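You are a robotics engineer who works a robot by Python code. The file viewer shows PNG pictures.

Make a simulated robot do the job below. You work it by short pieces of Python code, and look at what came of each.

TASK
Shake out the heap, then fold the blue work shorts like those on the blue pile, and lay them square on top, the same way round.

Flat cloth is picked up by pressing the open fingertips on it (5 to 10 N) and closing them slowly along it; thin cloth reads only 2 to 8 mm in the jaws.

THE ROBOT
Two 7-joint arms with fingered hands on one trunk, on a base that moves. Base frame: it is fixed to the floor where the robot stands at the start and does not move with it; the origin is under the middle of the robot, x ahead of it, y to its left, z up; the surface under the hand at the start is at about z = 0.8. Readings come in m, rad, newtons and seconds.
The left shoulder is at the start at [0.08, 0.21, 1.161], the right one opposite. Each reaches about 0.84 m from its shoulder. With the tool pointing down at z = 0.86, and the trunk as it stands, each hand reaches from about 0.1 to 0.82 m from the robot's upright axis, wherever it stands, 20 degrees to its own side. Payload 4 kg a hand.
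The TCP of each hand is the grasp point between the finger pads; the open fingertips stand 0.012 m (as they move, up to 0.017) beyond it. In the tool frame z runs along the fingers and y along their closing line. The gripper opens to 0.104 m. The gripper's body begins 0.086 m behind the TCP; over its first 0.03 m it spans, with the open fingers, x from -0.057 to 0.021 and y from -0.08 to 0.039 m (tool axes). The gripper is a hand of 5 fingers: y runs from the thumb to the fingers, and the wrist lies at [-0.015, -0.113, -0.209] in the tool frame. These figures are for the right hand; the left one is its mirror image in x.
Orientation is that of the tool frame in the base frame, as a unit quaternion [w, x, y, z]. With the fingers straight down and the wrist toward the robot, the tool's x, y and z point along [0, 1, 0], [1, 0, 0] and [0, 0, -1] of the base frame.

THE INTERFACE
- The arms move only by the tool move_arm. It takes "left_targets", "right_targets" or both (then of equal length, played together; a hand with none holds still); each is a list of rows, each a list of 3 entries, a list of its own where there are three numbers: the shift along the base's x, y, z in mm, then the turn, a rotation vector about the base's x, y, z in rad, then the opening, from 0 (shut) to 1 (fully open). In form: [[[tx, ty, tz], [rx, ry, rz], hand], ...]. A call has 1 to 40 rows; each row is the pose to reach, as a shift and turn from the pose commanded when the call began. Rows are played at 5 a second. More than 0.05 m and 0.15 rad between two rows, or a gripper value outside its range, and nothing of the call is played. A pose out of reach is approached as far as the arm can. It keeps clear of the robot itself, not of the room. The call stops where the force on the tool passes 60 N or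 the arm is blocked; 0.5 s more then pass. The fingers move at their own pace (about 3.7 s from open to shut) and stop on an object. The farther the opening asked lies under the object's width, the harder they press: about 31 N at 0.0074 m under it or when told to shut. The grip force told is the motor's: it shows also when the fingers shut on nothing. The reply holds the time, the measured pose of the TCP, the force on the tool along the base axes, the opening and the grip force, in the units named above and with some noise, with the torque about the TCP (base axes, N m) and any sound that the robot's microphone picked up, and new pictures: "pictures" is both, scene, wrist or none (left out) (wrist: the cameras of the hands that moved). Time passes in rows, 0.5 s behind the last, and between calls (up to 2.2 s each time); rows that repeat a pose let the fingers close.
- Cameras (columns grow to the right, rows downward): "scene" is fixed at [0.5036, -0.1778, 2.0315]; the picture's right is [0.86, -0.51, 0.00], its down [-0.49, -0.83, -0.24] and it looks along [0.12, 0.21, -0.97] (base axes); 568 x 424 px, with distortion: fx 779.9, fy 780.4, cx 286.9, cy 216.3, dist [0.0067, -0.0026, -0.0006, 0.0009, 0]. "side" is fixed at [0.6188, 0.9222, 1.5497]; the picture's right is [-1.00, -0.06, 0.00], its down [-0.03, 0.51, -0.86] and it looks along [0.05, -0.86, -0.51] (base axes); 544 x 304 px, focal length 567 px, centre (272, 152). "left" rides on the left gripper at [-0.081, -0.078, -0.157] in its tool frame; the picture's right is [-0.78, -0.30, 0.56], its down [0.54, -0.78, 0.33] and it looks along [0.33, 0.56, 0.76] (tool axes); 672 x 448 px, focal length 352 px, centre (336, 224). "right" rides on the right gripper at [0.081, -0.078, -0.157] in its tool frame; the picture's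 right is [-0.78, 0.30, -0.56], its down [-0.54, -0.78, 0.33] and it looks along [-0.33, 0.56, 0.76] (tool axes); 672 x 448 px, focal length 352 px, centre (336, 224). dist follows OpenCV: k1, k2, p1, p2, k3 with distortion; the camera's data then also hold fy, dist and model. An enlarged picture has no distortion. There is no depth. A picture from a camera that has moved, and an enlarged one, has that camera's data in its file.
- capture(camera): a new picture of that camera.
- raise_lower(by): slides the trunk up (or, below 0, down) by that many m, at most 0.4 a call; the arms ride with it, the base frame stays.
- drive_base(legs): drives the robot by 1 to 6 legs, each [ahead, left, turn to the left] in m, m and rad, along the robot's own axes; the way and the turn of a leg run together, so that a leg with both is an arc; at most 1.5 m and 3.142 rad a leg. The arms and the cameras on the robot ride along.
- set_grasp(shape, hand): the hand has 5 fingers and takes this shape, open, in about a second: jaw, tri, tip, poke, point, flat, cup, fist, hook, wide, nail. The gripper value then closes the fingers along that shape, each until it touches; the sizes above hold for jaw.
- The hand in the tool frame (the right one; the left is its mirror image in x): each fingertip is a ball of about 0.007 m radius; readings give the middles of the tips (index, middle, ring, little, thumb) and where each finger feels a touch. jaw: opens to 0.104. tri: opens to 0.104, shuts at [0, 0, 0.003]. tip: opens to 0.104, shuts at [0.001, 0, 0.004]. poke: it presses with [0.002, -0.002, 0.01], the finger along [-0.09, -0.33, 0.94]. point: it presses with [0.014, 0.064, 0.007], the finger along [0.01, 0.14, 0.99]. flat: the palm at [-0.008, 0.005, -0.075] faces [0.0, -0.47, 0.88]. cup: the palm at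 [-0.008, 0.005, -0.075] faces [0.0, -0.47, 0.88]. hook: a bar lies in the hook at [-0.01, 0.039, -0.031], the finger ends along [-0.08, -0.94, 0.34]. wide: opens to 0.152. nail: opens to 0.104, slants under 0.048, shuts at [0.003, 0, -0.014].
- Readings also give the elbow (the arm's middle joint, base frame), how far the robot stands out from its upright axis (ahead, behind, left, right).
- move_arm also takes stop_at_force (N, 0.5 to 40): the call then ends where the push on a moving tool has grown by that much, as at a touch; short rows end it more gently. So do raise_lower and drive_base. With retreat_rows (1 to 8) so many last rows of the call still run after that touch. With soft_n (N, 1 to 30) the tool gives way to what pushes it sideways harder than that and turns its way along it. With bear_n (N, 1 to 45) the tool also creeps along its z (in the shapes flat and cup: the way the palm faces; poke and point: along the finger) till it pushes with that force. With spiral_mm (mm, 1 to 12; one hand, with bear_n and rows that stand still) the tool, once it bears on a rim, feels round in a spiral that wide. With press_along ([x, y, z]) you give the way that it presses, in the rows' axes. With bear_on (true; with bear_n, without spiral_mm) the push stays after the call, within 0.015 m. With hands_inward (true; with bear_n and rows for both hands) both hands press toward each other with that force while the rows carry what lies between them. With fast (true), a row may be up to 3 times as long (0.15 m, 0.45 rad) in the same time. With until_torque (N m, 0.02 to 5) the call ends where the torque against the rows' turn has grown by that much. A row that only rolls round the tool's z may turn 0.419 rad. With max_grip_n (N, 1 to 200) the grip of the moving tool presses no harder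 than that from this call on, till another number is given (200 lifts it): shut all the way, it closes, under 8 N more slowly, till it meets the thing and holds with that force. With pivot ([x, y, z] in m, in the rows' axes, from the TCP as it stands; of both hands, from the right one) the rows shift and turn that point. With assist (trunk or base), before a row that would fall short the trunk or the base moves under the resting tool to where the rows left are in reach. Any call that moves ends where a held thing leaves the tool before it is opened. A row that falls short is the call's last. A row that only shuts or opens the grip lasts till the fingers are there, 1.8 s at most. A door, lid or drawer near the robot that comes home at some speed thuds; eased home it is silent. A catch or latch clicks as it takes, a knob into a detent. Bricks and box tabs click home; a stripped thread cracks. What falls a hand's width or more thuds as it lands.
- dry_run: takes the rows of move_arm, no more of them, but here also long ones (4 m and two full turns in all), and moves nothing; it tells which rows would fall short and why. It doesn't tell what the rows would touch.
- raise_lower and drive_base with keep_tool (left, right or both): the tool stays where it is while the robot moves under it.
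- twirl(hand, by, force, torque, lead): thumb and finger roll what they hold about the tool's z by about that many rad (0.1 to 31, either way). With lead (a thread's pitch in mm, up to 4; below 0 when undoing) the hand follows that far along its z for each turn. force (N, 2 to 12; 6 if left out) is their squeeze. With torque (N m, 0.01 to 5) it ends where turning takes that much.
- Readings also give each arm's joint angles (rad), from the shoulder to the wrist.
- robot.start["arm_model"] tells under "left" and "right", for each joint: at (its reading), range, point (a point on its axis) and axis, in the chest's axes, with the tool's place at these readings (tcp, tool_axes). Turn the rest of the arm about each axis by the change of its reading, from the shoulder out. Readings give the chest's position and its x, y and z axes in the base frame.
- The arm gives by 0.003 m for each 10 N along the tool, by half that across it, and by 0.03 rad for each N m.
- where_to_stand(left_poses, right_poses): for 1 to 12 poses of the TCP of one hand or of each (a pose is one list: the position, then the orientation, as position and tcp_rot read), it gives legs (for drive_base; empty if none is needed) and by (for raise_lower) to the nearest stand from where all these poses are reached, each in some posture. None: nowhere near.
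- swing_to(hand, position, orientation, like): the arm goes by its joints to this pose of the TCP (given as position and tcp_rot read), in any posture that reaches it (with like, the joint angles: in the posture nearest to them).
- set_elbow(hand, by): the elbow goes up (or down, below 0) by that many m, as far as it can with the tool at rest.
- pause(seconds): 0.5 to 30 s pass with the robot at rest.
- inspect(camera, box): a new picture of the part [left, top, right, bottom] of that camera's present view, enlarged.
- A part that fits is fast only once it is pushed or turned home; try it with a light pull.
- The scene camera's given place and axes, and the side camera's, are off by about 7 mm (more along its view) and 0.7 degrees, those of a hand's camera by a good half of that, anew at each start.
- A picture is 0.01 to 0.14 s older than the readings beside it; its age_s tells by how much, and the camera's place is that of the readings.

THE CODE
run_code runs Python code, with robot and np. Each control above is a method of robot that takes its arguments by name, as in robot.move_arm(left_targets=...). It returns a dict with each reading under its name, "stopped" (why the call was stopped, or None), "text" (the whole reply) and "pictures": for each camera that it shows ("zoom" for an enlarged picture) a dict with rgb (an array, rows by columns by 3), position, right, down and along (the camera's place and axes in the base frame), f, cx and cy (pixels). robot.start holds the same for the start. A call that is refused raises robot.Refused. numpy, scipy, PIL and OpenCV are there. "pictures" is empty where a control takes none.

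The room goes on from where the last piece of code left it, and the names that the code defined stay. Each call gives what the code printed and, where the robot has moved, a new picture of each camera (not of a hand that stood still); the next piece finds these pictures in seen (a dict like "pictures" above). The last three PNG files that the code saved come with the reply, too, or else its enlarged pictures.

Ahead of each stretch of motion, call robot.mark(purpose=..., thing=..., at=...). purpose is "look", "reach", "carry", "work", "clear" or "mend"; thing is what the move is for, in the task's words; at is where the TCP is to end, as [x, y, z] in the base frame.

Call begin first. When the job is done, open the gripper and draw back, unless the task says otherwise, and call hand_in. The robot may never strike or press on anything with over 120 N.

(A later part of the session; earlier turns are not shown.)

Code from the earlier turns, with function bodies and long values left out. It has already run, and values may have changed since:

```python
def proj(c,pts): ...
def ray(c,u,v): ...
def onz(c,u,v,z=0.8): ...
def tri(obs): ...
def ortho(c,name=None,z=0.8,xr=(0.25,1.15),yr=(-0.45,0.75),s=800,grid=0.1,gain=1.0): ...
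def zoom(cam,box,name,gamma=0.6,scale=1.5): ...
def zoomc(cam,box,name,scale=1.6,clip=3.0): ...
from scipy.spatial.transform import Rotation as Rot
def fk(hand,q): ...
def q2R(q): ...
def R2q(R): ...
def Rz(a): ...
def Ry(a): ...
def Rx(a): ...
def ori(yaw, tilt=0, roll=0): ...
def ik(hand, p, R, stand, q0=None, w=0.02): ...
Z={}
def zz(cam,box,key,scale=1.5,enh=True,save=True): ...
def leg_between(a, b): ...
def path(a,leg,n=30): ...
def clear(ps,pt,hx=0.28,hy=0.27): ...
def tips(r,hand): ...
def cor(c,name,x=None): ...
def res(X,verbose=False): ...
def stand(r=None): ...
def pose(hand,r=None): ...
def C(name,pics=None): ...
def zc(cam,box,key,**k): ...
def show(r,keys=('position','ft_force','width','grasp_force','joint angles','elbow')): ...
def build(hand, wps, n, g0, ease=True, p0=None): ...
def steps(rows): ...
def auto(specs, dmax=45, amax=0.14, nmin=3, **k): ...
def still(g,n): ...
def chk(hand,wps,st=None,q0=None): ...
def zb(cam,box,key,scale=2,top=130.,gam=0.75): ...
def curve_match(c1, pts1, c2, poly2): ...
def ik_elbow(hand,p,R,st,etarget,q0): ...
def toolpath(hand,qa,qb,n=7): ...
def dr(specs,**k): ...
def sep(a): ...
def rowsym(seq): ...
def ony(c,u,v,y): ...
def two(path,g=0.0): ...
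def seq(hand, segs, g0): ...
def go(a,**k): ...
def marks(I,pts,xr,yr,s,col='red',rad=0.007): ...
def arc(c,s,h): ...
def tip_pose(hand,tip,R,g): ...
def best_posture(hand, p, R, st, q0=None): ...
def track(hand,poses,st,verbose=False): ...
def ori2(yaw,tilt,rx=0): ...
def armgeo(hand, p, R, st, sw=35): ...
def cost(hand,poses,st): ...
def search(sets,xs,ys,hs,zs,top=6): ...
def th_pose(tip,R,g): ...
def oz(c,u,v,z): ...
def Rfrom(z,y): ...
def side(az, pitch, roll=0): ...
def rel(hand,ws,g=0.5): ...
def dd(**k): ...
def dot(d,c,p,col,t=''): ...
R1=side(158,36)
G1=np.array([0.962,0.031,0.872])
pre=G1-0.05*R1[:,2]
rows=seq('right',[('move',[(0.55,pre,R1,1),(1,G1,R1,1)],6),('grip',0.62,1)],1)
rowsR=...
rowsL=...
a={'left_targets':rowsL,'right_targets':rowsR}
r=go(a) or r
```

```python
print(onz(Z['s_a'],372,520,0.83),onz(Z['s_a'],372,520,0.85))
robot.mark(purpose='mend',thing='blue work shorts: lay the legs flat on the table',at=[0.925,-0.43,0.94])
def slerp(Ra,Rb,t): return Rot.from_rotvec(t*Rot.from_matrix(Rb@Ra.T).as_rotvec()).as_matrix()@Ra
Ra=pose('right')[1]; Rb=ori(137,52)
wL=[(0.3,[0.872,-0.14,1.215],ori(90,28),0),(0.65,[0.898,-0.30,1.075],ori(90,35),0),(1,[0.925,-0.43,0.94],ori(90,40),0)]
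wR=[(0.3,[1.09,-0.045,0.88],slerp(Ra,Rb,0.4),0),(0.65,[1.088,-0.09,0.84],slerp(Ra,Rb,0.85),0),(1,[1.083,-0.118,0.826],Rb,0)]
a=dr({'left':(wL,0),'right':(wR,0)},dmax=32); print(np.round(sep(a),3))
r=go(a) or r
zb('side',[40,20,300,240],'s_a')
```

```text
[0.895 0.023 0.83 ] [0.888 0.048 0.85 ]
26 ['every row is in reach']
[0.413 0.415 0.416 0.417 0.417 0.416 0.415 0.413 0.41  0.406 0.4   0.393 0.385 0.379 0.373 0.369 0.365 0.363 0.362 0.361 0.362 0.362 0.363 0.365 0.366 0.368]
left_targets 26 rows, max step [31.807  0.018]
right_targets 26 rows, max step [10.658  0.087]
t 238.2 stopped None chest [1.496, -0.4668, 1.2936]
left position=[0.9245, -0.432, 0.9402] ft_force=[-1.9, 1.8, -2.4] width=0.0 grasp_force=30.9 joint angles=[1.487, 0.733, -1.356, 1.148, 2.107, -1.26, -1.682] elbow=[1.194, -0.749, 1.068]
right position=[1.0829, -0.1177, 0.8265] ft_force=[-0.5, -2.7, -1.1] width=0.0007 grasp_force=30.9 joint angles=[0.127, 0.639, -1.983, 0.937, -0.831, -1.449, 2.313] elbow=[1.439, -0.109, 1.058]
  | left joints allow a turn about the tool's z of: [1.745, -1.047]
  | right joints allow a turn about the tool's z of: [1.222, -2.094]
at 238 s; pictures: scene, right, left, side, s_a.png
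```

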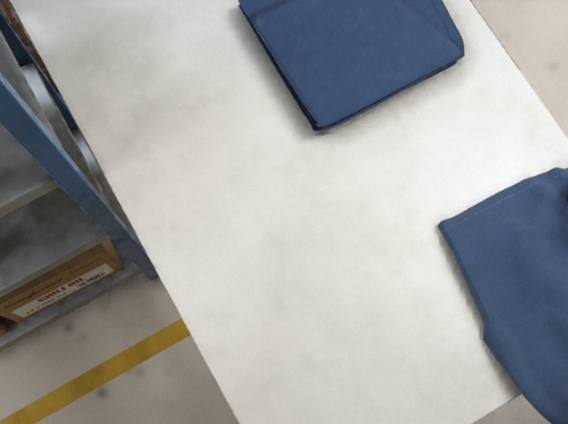

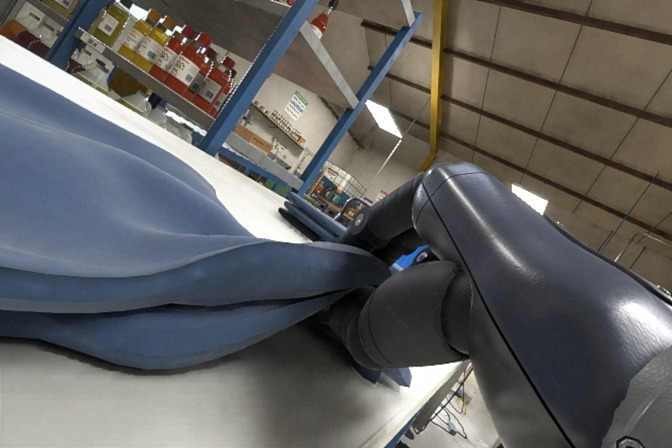

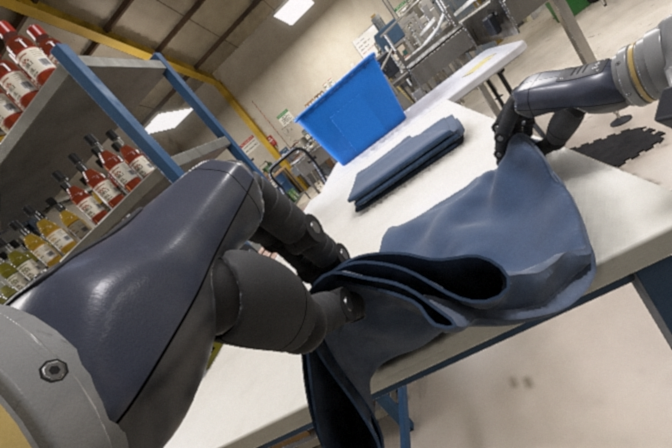

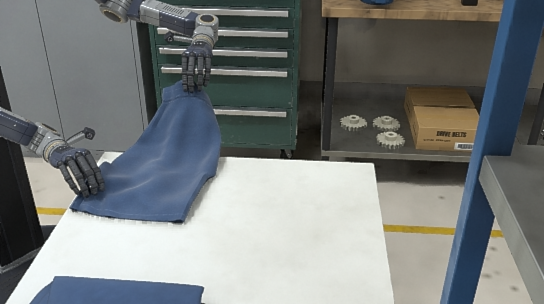

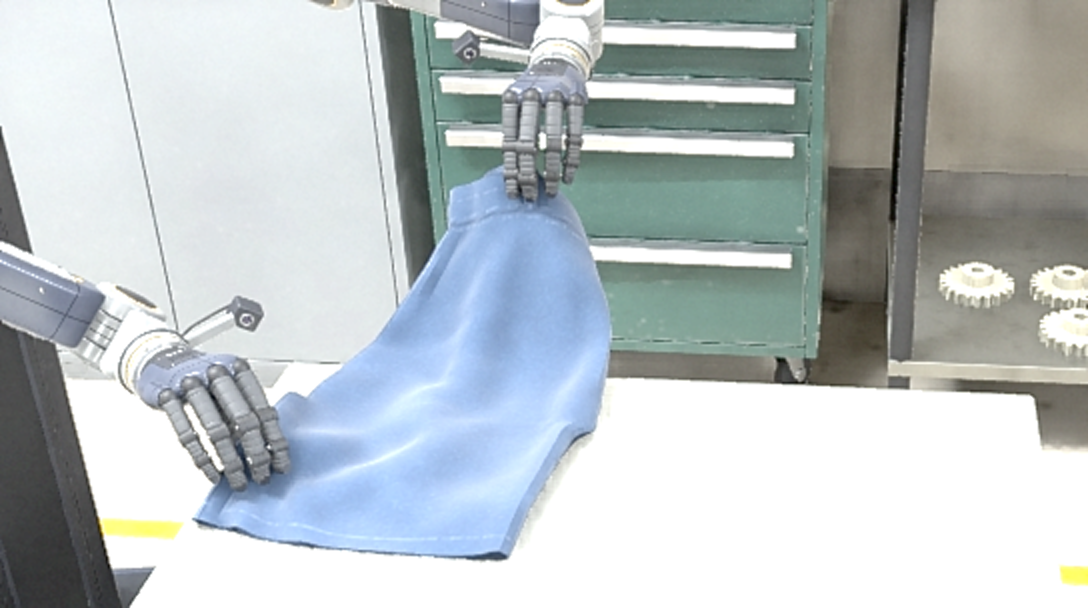

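```python
ortho(C('scene'),'o.png',z=0.808,xr=(0.72,1.17),yr=(-0.42,0.05),s=1700,grid=0.05,gain=1.6)
ortho(Z['s_a'],'o2.png',z=0.808,xr=(0.72,1.17),yr=(-0.42,0.05),s=1700,grid=0.05,gain=1.0)
zb('left',[340,100,620,400],'l_a',top=130)
```

```text
at 238 s; pictures: o.png, o2.png, l_a.png
```

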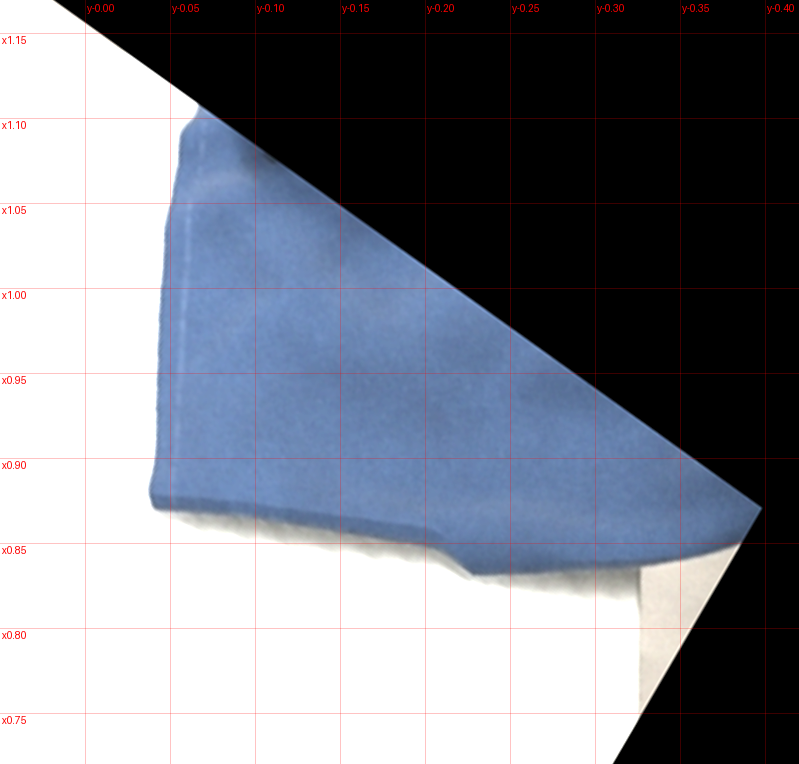

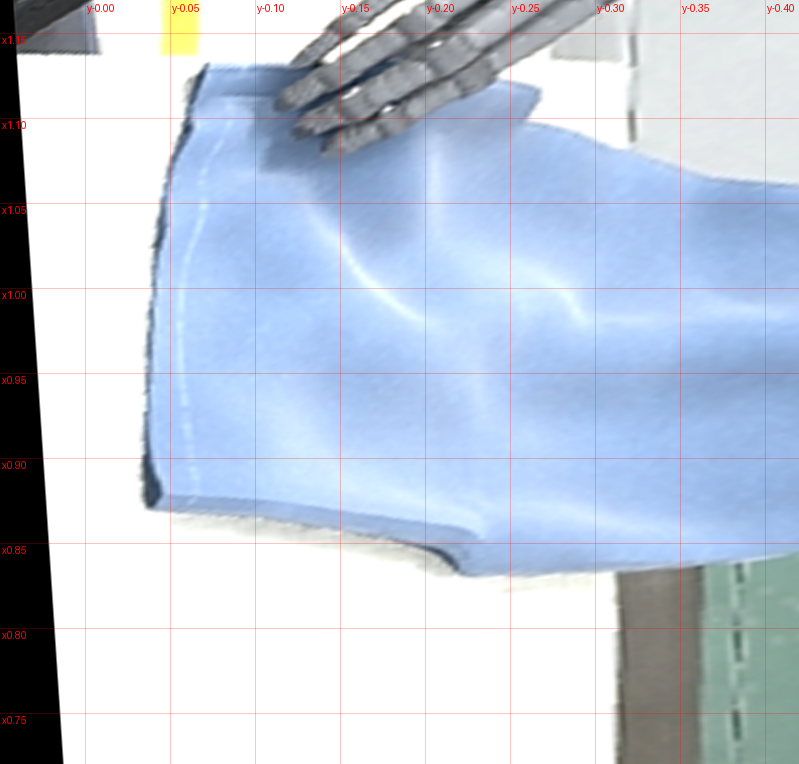

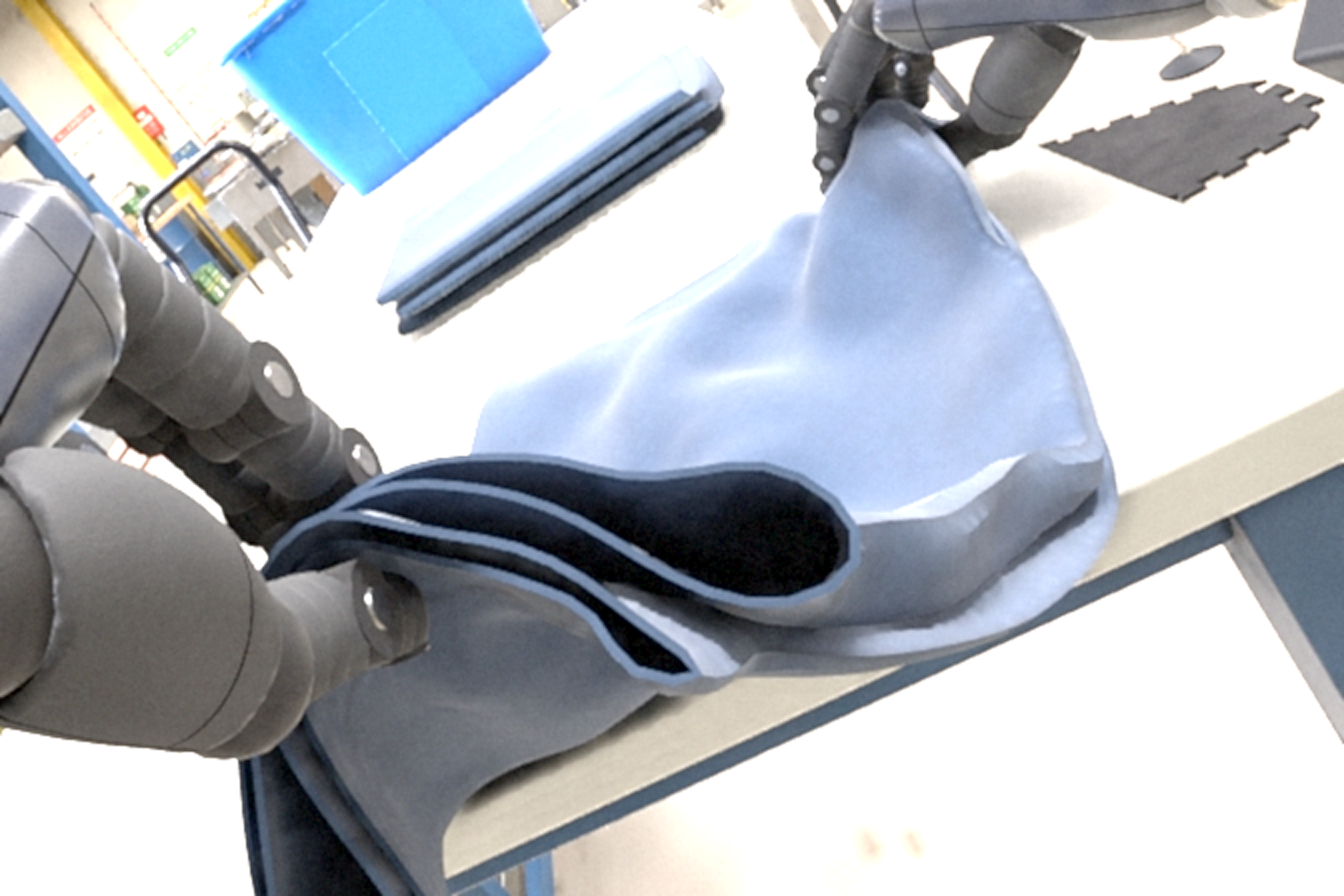

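```python
robot.mark(purpose='work',thing='blue work shorts: fold the waist over the legs',at=[0.925,-0.135,0.84])
wL=[(0.5,[0.925,-0.455,0.995],ori(90,33),0),(1,[0.925,-0.45,1.05],ori(90,24),0)]
wR=[(1,[1.078,-0.224,0.824],ori(139,52),0)]
a=dr({'left':(wL,0),'right':(wR,0)},dmax=20); print(np.round(sep(a),3))
r=go(a) or r
cs=cor(robot.capture(camera='scene')['pictures']['scene'],'scene')
ortho(cs,'o.png',z=0.808,xr=(0.72,1.17),yr=(-0.42,0.05),s=1700,grid=0.05,gain=1.6)
zb('side',[40,0,300,220],'s_a')
```

```text
7 ['every row is in reach']
[0.37  0.37  0.368 0.363 0.359 0.356 0.354]
left_targets 7 rows, max step [19.644  0.051]
right_targets 7 rows, max step [19.022  0.005]
t 240.6 stopped None chest [1.4959, -0.4674, 1.2933]
left position=[0.9247, -0.449, 1.0498] ft_force=[-1.5, 0.7, -3.4] width=0.0 grasp_force=31.6 joint angles=[1.524, 1.068, -1.377, 1.499, 2.005, -1.187, -1.178] elbow=[1.16, -0.802, 1.145]
right position=[1.0784, -0.2236, 0.8239] ft_force=[-1.0, -3.5, -0.7] width=0.0007 grasp_force=31.1 joint angles=[-0.281, 0.581, -1.758, 0.833, -0.764, -1.58, 2.257] elbow=[1.41, -0.174, 1.045]
  | left joints allow a turn about the tool's z of: [2.269, -3.491]
  | right joints allow a turn about the tool's z of: [1.047, -2.269]
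at 241 s; pictures: scene, right, left, side, o.png, s_a.png
```

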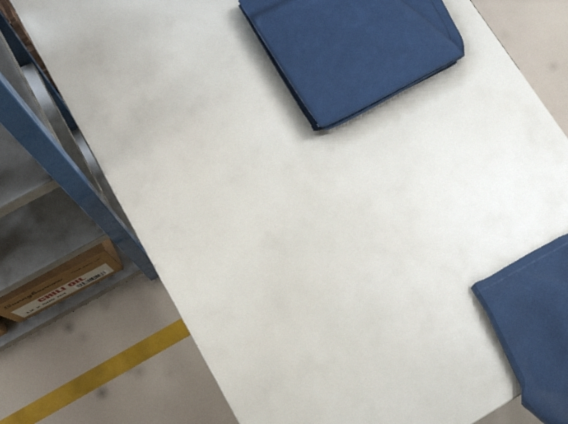

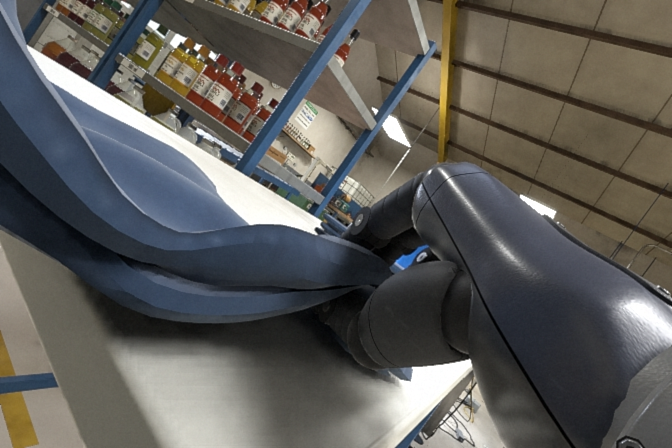

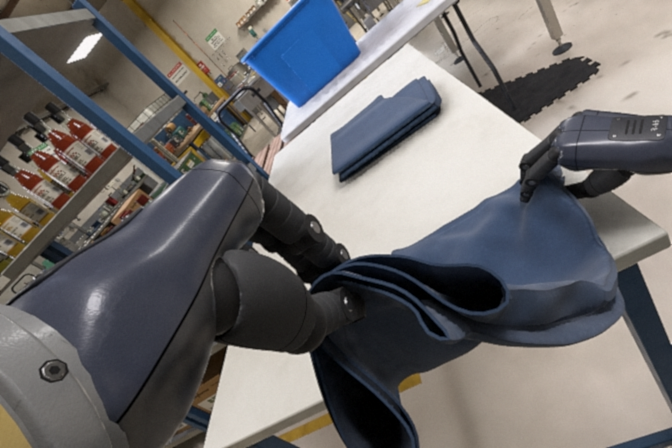

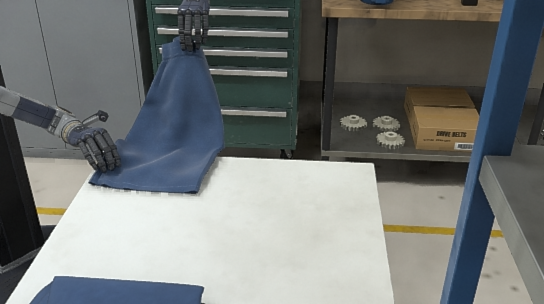

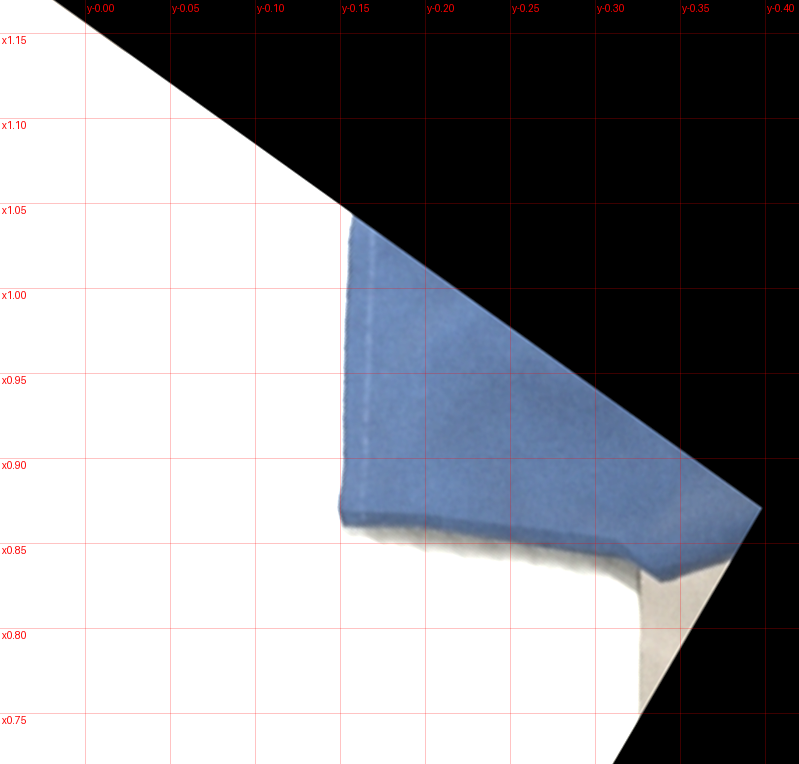

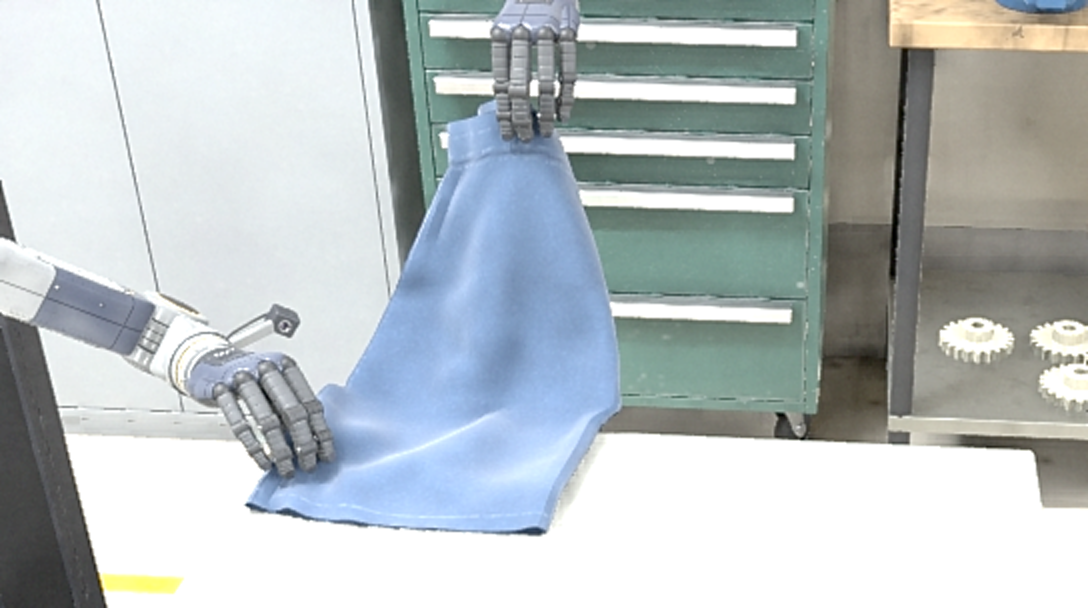

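```python
for T in [-5,-12,-18]:
    wL=[(0.3,[0.93,-0.335,1.045],ori(90,10),0),(0.58,[0.934,-0.24,0.99],ori(90,T*0.3),0),(0.82,[0.938,-0.165,0.915],ori(90,T*0.75),0),(1,[0.94,-0.125,0.842],ori(90,T),0)]
    print(T); a=dr({'left':(wL,0)},dmax=32)
    chk('left',wL[-1:])
```

```text
-5
17 ['every row is in reach']
left [ 0.94  -0.125  0.842] q [ 0.085  1.139 -1.526  0.383  1.805 -0.765 -0.855] err 0.000 0.000 elbow [ 1.067 -0.463  1.168] wrist [ 0.925 -0.22   1.06 ]
-12
17 ['every row is in reach']
left [ 0.94  -0.125  0.842] q [-0.078  1.18  -1.536  0.153  1.829 -0.877 -0.869] err 0.000 0.001 elbow [ 1.086 -0.422  1.179] wrist [ 0.925 -0.193  1.07 ]
-18
17 ['left hand would fall short: row 17 (row 17: joint 4 at its end (1 is at the shoulder); short by 0.013 m and 0.017 rad; the last pose is in reach with the trunk moved by -0.05 m; with assist the robot looks for a place from which the rows are in reach)']
left [ 0.94  -0.125  0.842] q [-0.156  1.198 -1.568  0.065  1.802 -0.933 -0.827] err 0.005 0.029 elbow [ 1.099 -0.403  1.185] wrist [ 0.933 -0.177  1.077]
at 241 s; pictures: scene, side
```

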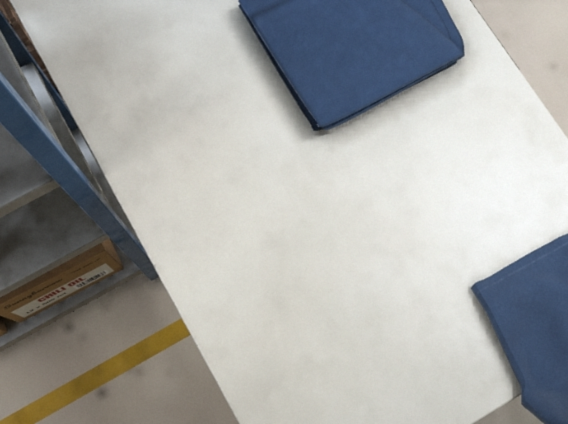

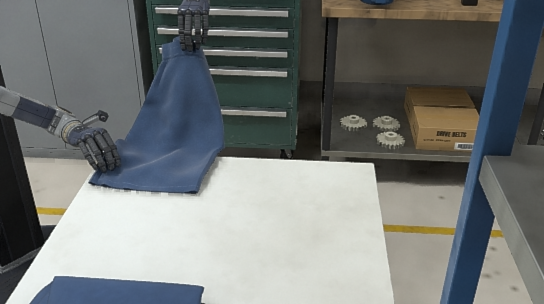

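```python
wL=[(0.34,[0.93,-0.335,1.047],ori(90,10),0),(0.66,[0.934,-0.24,0.995],ori(90,-4),0),(1,[0.938,-0.155,0.905],ori(90,-14),0)]
a=dr({'left':(wL,0)},dmax=30)
r=go(a) or r
cs=cor(robot.capture(camera='scene')['pictures']['scene'],'scene')
ortho(cs,'o.png',z=0.815,xr=(0.72,1.17),yr=(-0.42,0.05),s=1700,grid=0.05,gain=1.6)
zb('side',[40,60,280,220],'s_a')
```

```text
15 ['every row is in reach']
left_targets 15 rows, max step [29.54   0.067]
t 244.0 stopped None chest [1.4957, -0.4652, 1.2938]
left position=[0.9387, -0.154, 0.9049] ft_force=[1.4, 1.1, 2.3] width=0.0 grasp_force=31.3 joint angles=[0.195, 1.285, -1.609, 0.632, 1.641, -0.97, -0.56] elbow=[1.041, -0.482, 1.21]
right position=[1.0786, -0.2231, 0.8238] ft_force=[-1.2, -5.3, -0.6] width=0.0007 grasp_force=31.4 joint angles=[-0.284, 0.581, -1.756, 0.831, -0.764, -1.581, 2.257] elbow=[1.41, -0.174, 1.045]
  | left joints allow a turn about the tool's z of: [0.349, -1.745]
at 244 s; pictures: scene, left, side, o.png, s_a.png
```

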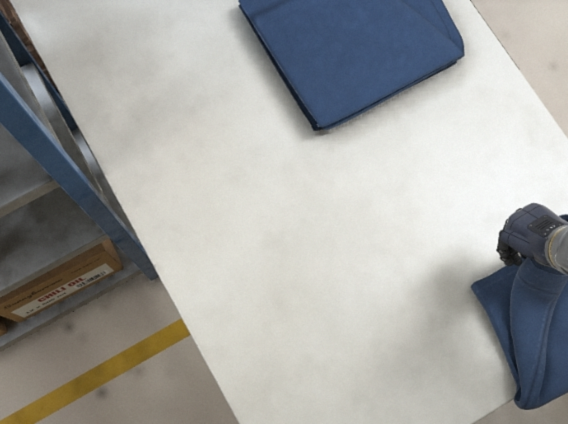

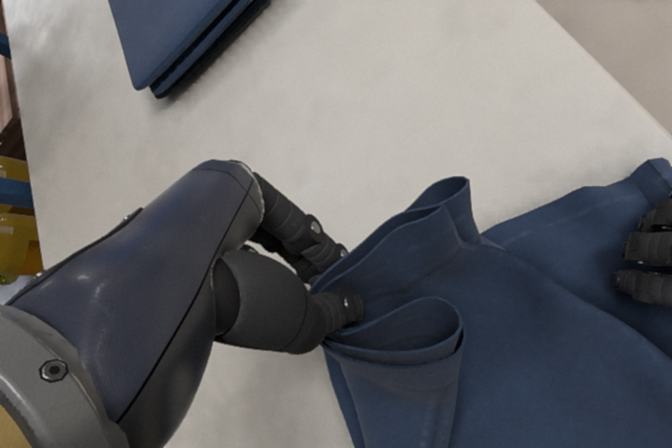

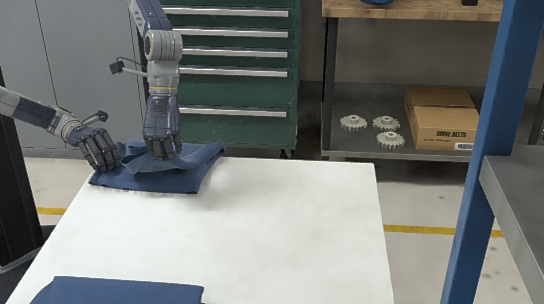

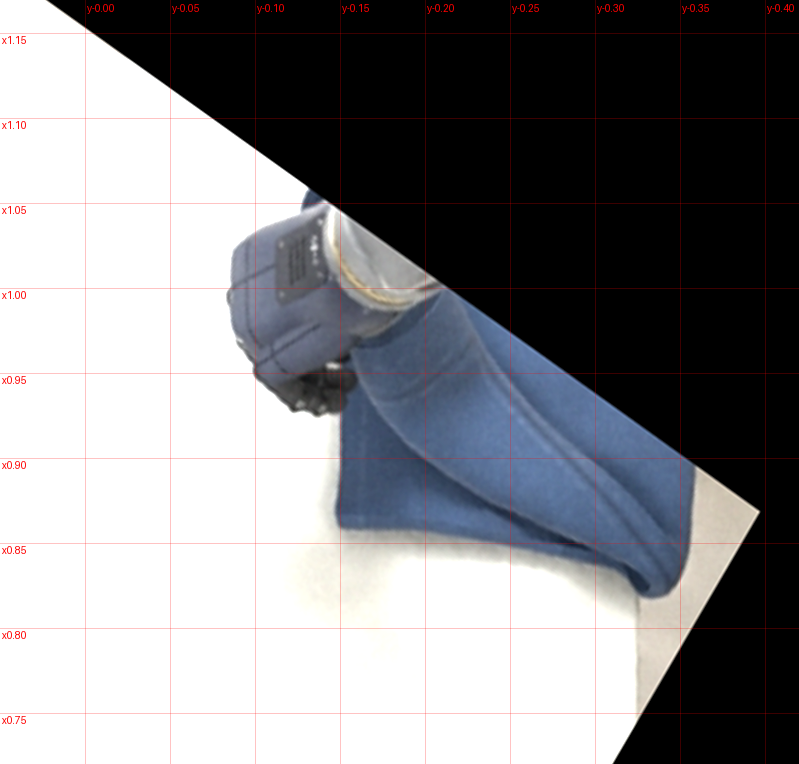

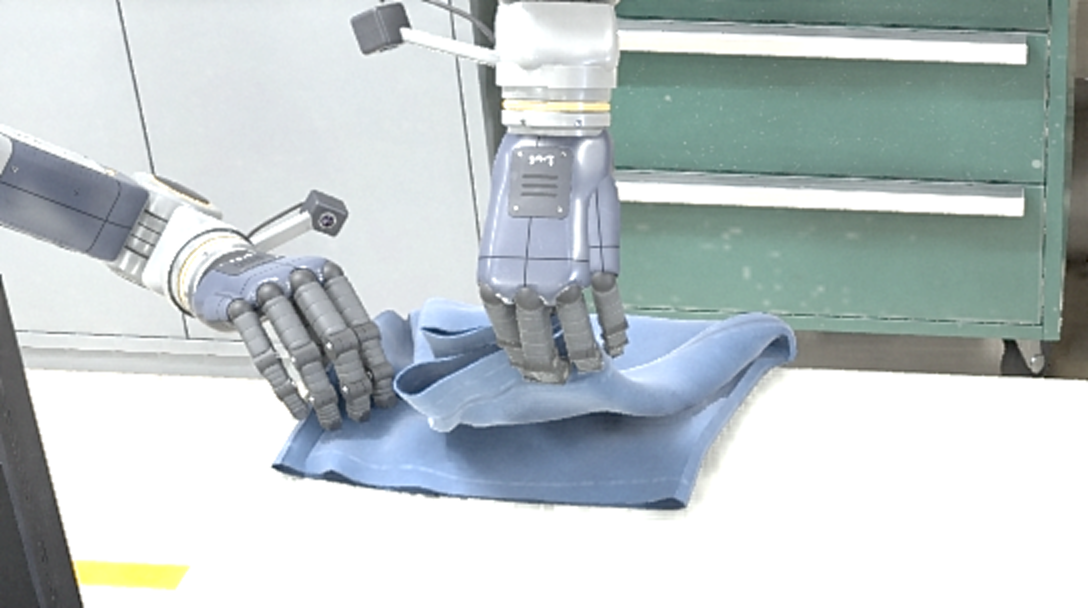

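```python
wL=[(1,[0.938,-0.127,0.842],ori(90,-11),0)]
a=dr({'left':(wL,0)},dmax=22)
r=go(a) or r
cs=cor(robot.capture(camera='scene')['pictures']['scene'],'scene')
ortho(cs,'o.png',z=0.82,xr=(0.72,1.17),yr=(-0.42,0.05),s=1700,grid=0.05,gain=1.6)
zb('side',[40,60,280,220],'s_a'); zb('left',[250,120,672,448],'l_a',top=120)
```

```text
4 ['every row is in reach']
left_targets 4 rows, max step [20.303  0.017]
t 245.3 stopped None chest [1.4959, -0.4651, 1.2938]
left position=[0.9375, -0.1258, 0.8417] ft_force=[0.6, -1.1, 1.5] width=0.0 grasp_force=31.0 joint angles=[-0.021, 1.168, -1.463, 0.246, 1.719, -0.864, -0.836] elbow=[1.08, -0.435, 1.174]
right position=[1.0787, -0.2229, 0.8239] ft_force=[-1.2, -5.0, -0.8] width=0.0007 grasp_force=31.3 joint angles=[-0.284, 0.581, -1.756, 0.831, -0.763, -1.581, 2.257] elbow=[1.41, -0.174, 1.045]
  | left joints allow a turn about the tool's z of: [0.0, -1.571]
at 246 s; pictures: scene, left, side, o.png, s_a.png, l_a.png
```

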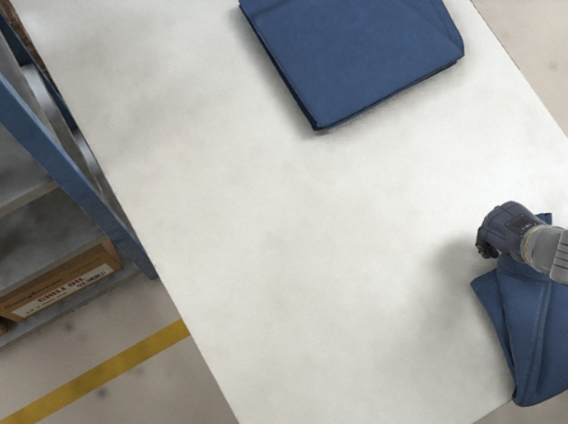

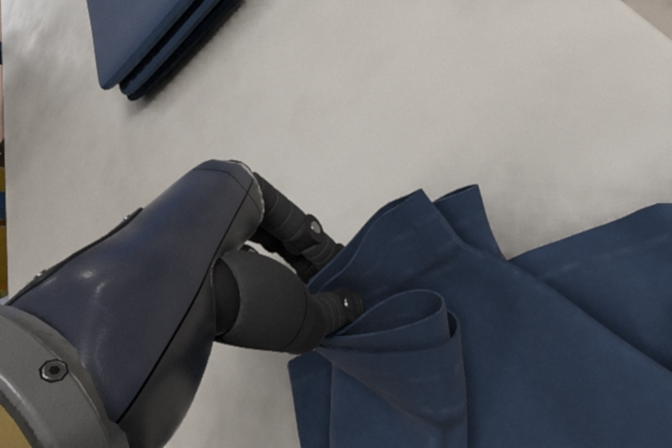

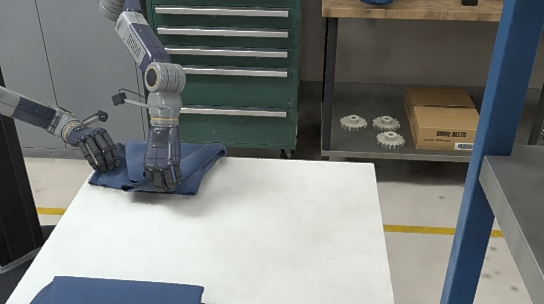

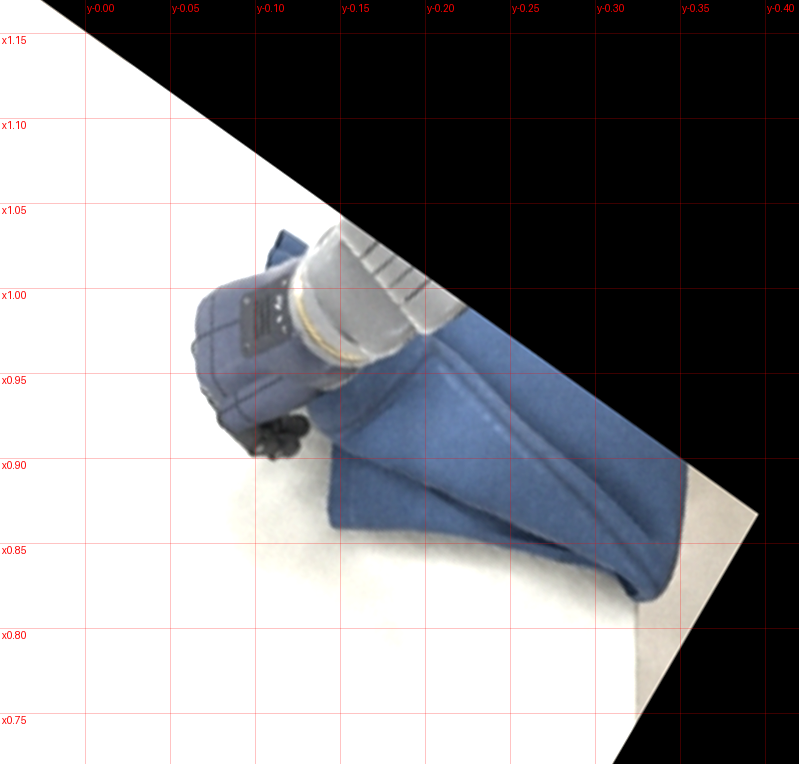

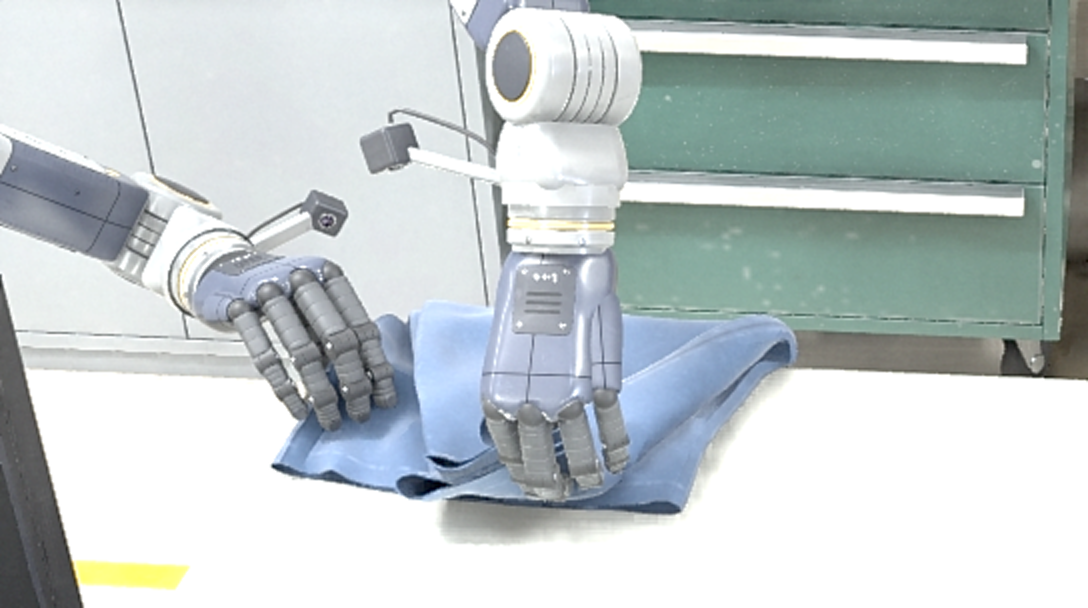

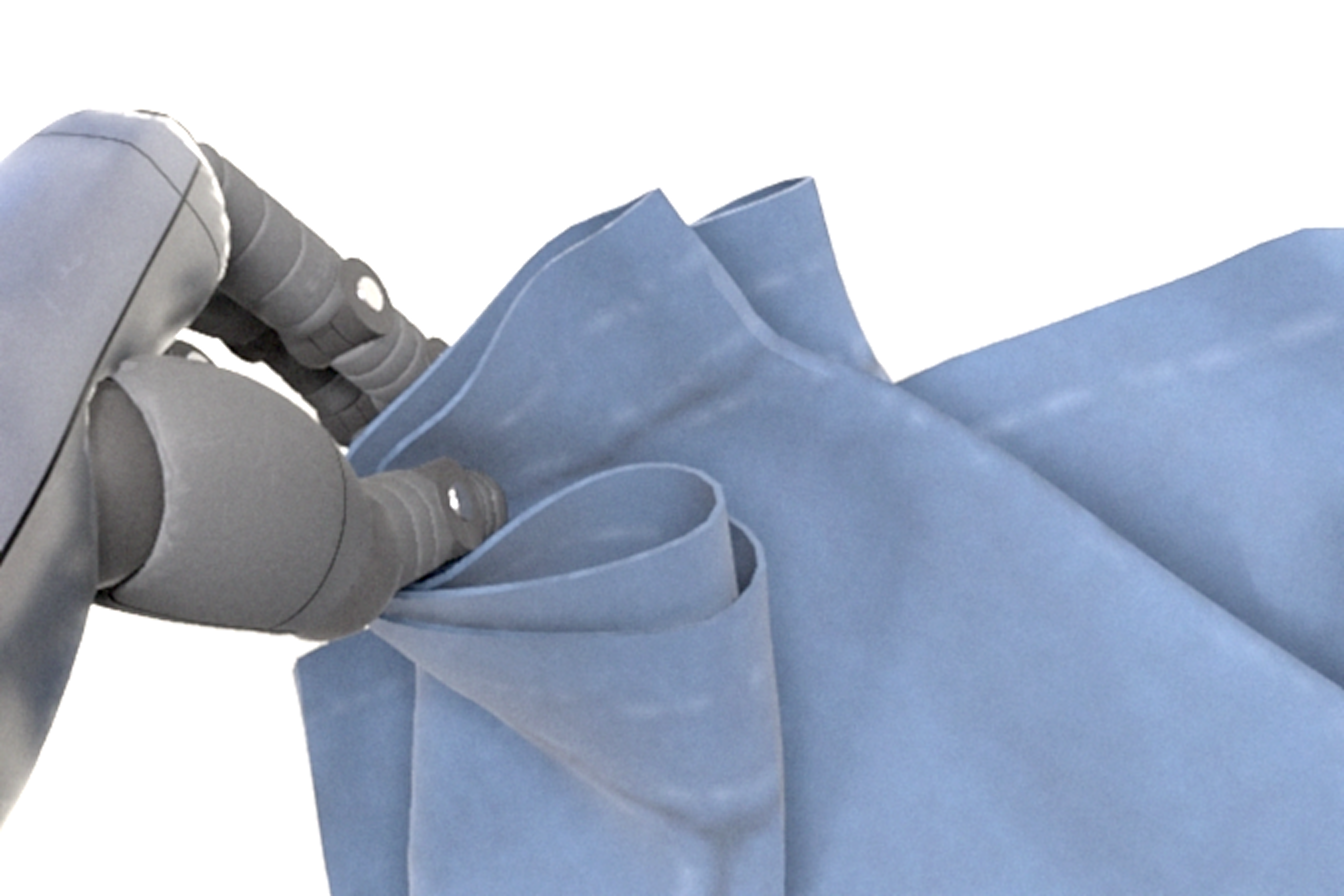

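```python
robot.mark(purpose='work',thing='blue work shorts: let the waistband lie flat',at=[0.93,-0.103,0.842])
rows=seq('left',[('move',[(1,[0.9375,-0.1258,0.8417],ori(90,-11),0.12)],2),('move',[(1,[0.93,-0.103,0.842],ori(92,-1),0.62)],9)],0)
r=go({'left_targets':rows}) or r
cs=cor(robot.capture(camera='scene')['pictures']['scene'],'scene')
ortho(cs,'o.png',z=0.82,xr=(0.72,1.17),yr=(-0.42,0.05),s=1700,grid=0.05,gain=1.6)
zb('side',[40,60,280,220],'s_a'); zb('left',[250,120,672,448],'l_a',top=120)
```

```text
left_targets 11 rows, max step [3.343 0.025]
t 248.9 stopped None chest [1.4958, -0.4653, 1.2937]
left position=[0.9299, -0.1039, 0.8417] ft_force=[0.6, -0.5, 1.4] width=0.0662 grasp_force=0.0 joint angles=[0.021, 1.121, -1.361, 0.276, 1.778, -0.737, -0.949] elbow=[1.08, -0.448, 1.16]
right position=[1.0787, -0.2231, 0.8239] ft_force=[-1.3, -5.0, -0.7] width=0.0007 grasp_force=30.8 joint angles=[-0.284, 0.581, -1.756, 0.831, -0.764, -1.581, 2.257] elbow=[1.41, -0.174, 1.045]
  | left joints allow a turn about the tool's z of: [0.0, 0.0]
at 249 s; pictures: scene, left, side, o.png, s_a.png, l_a.png
```

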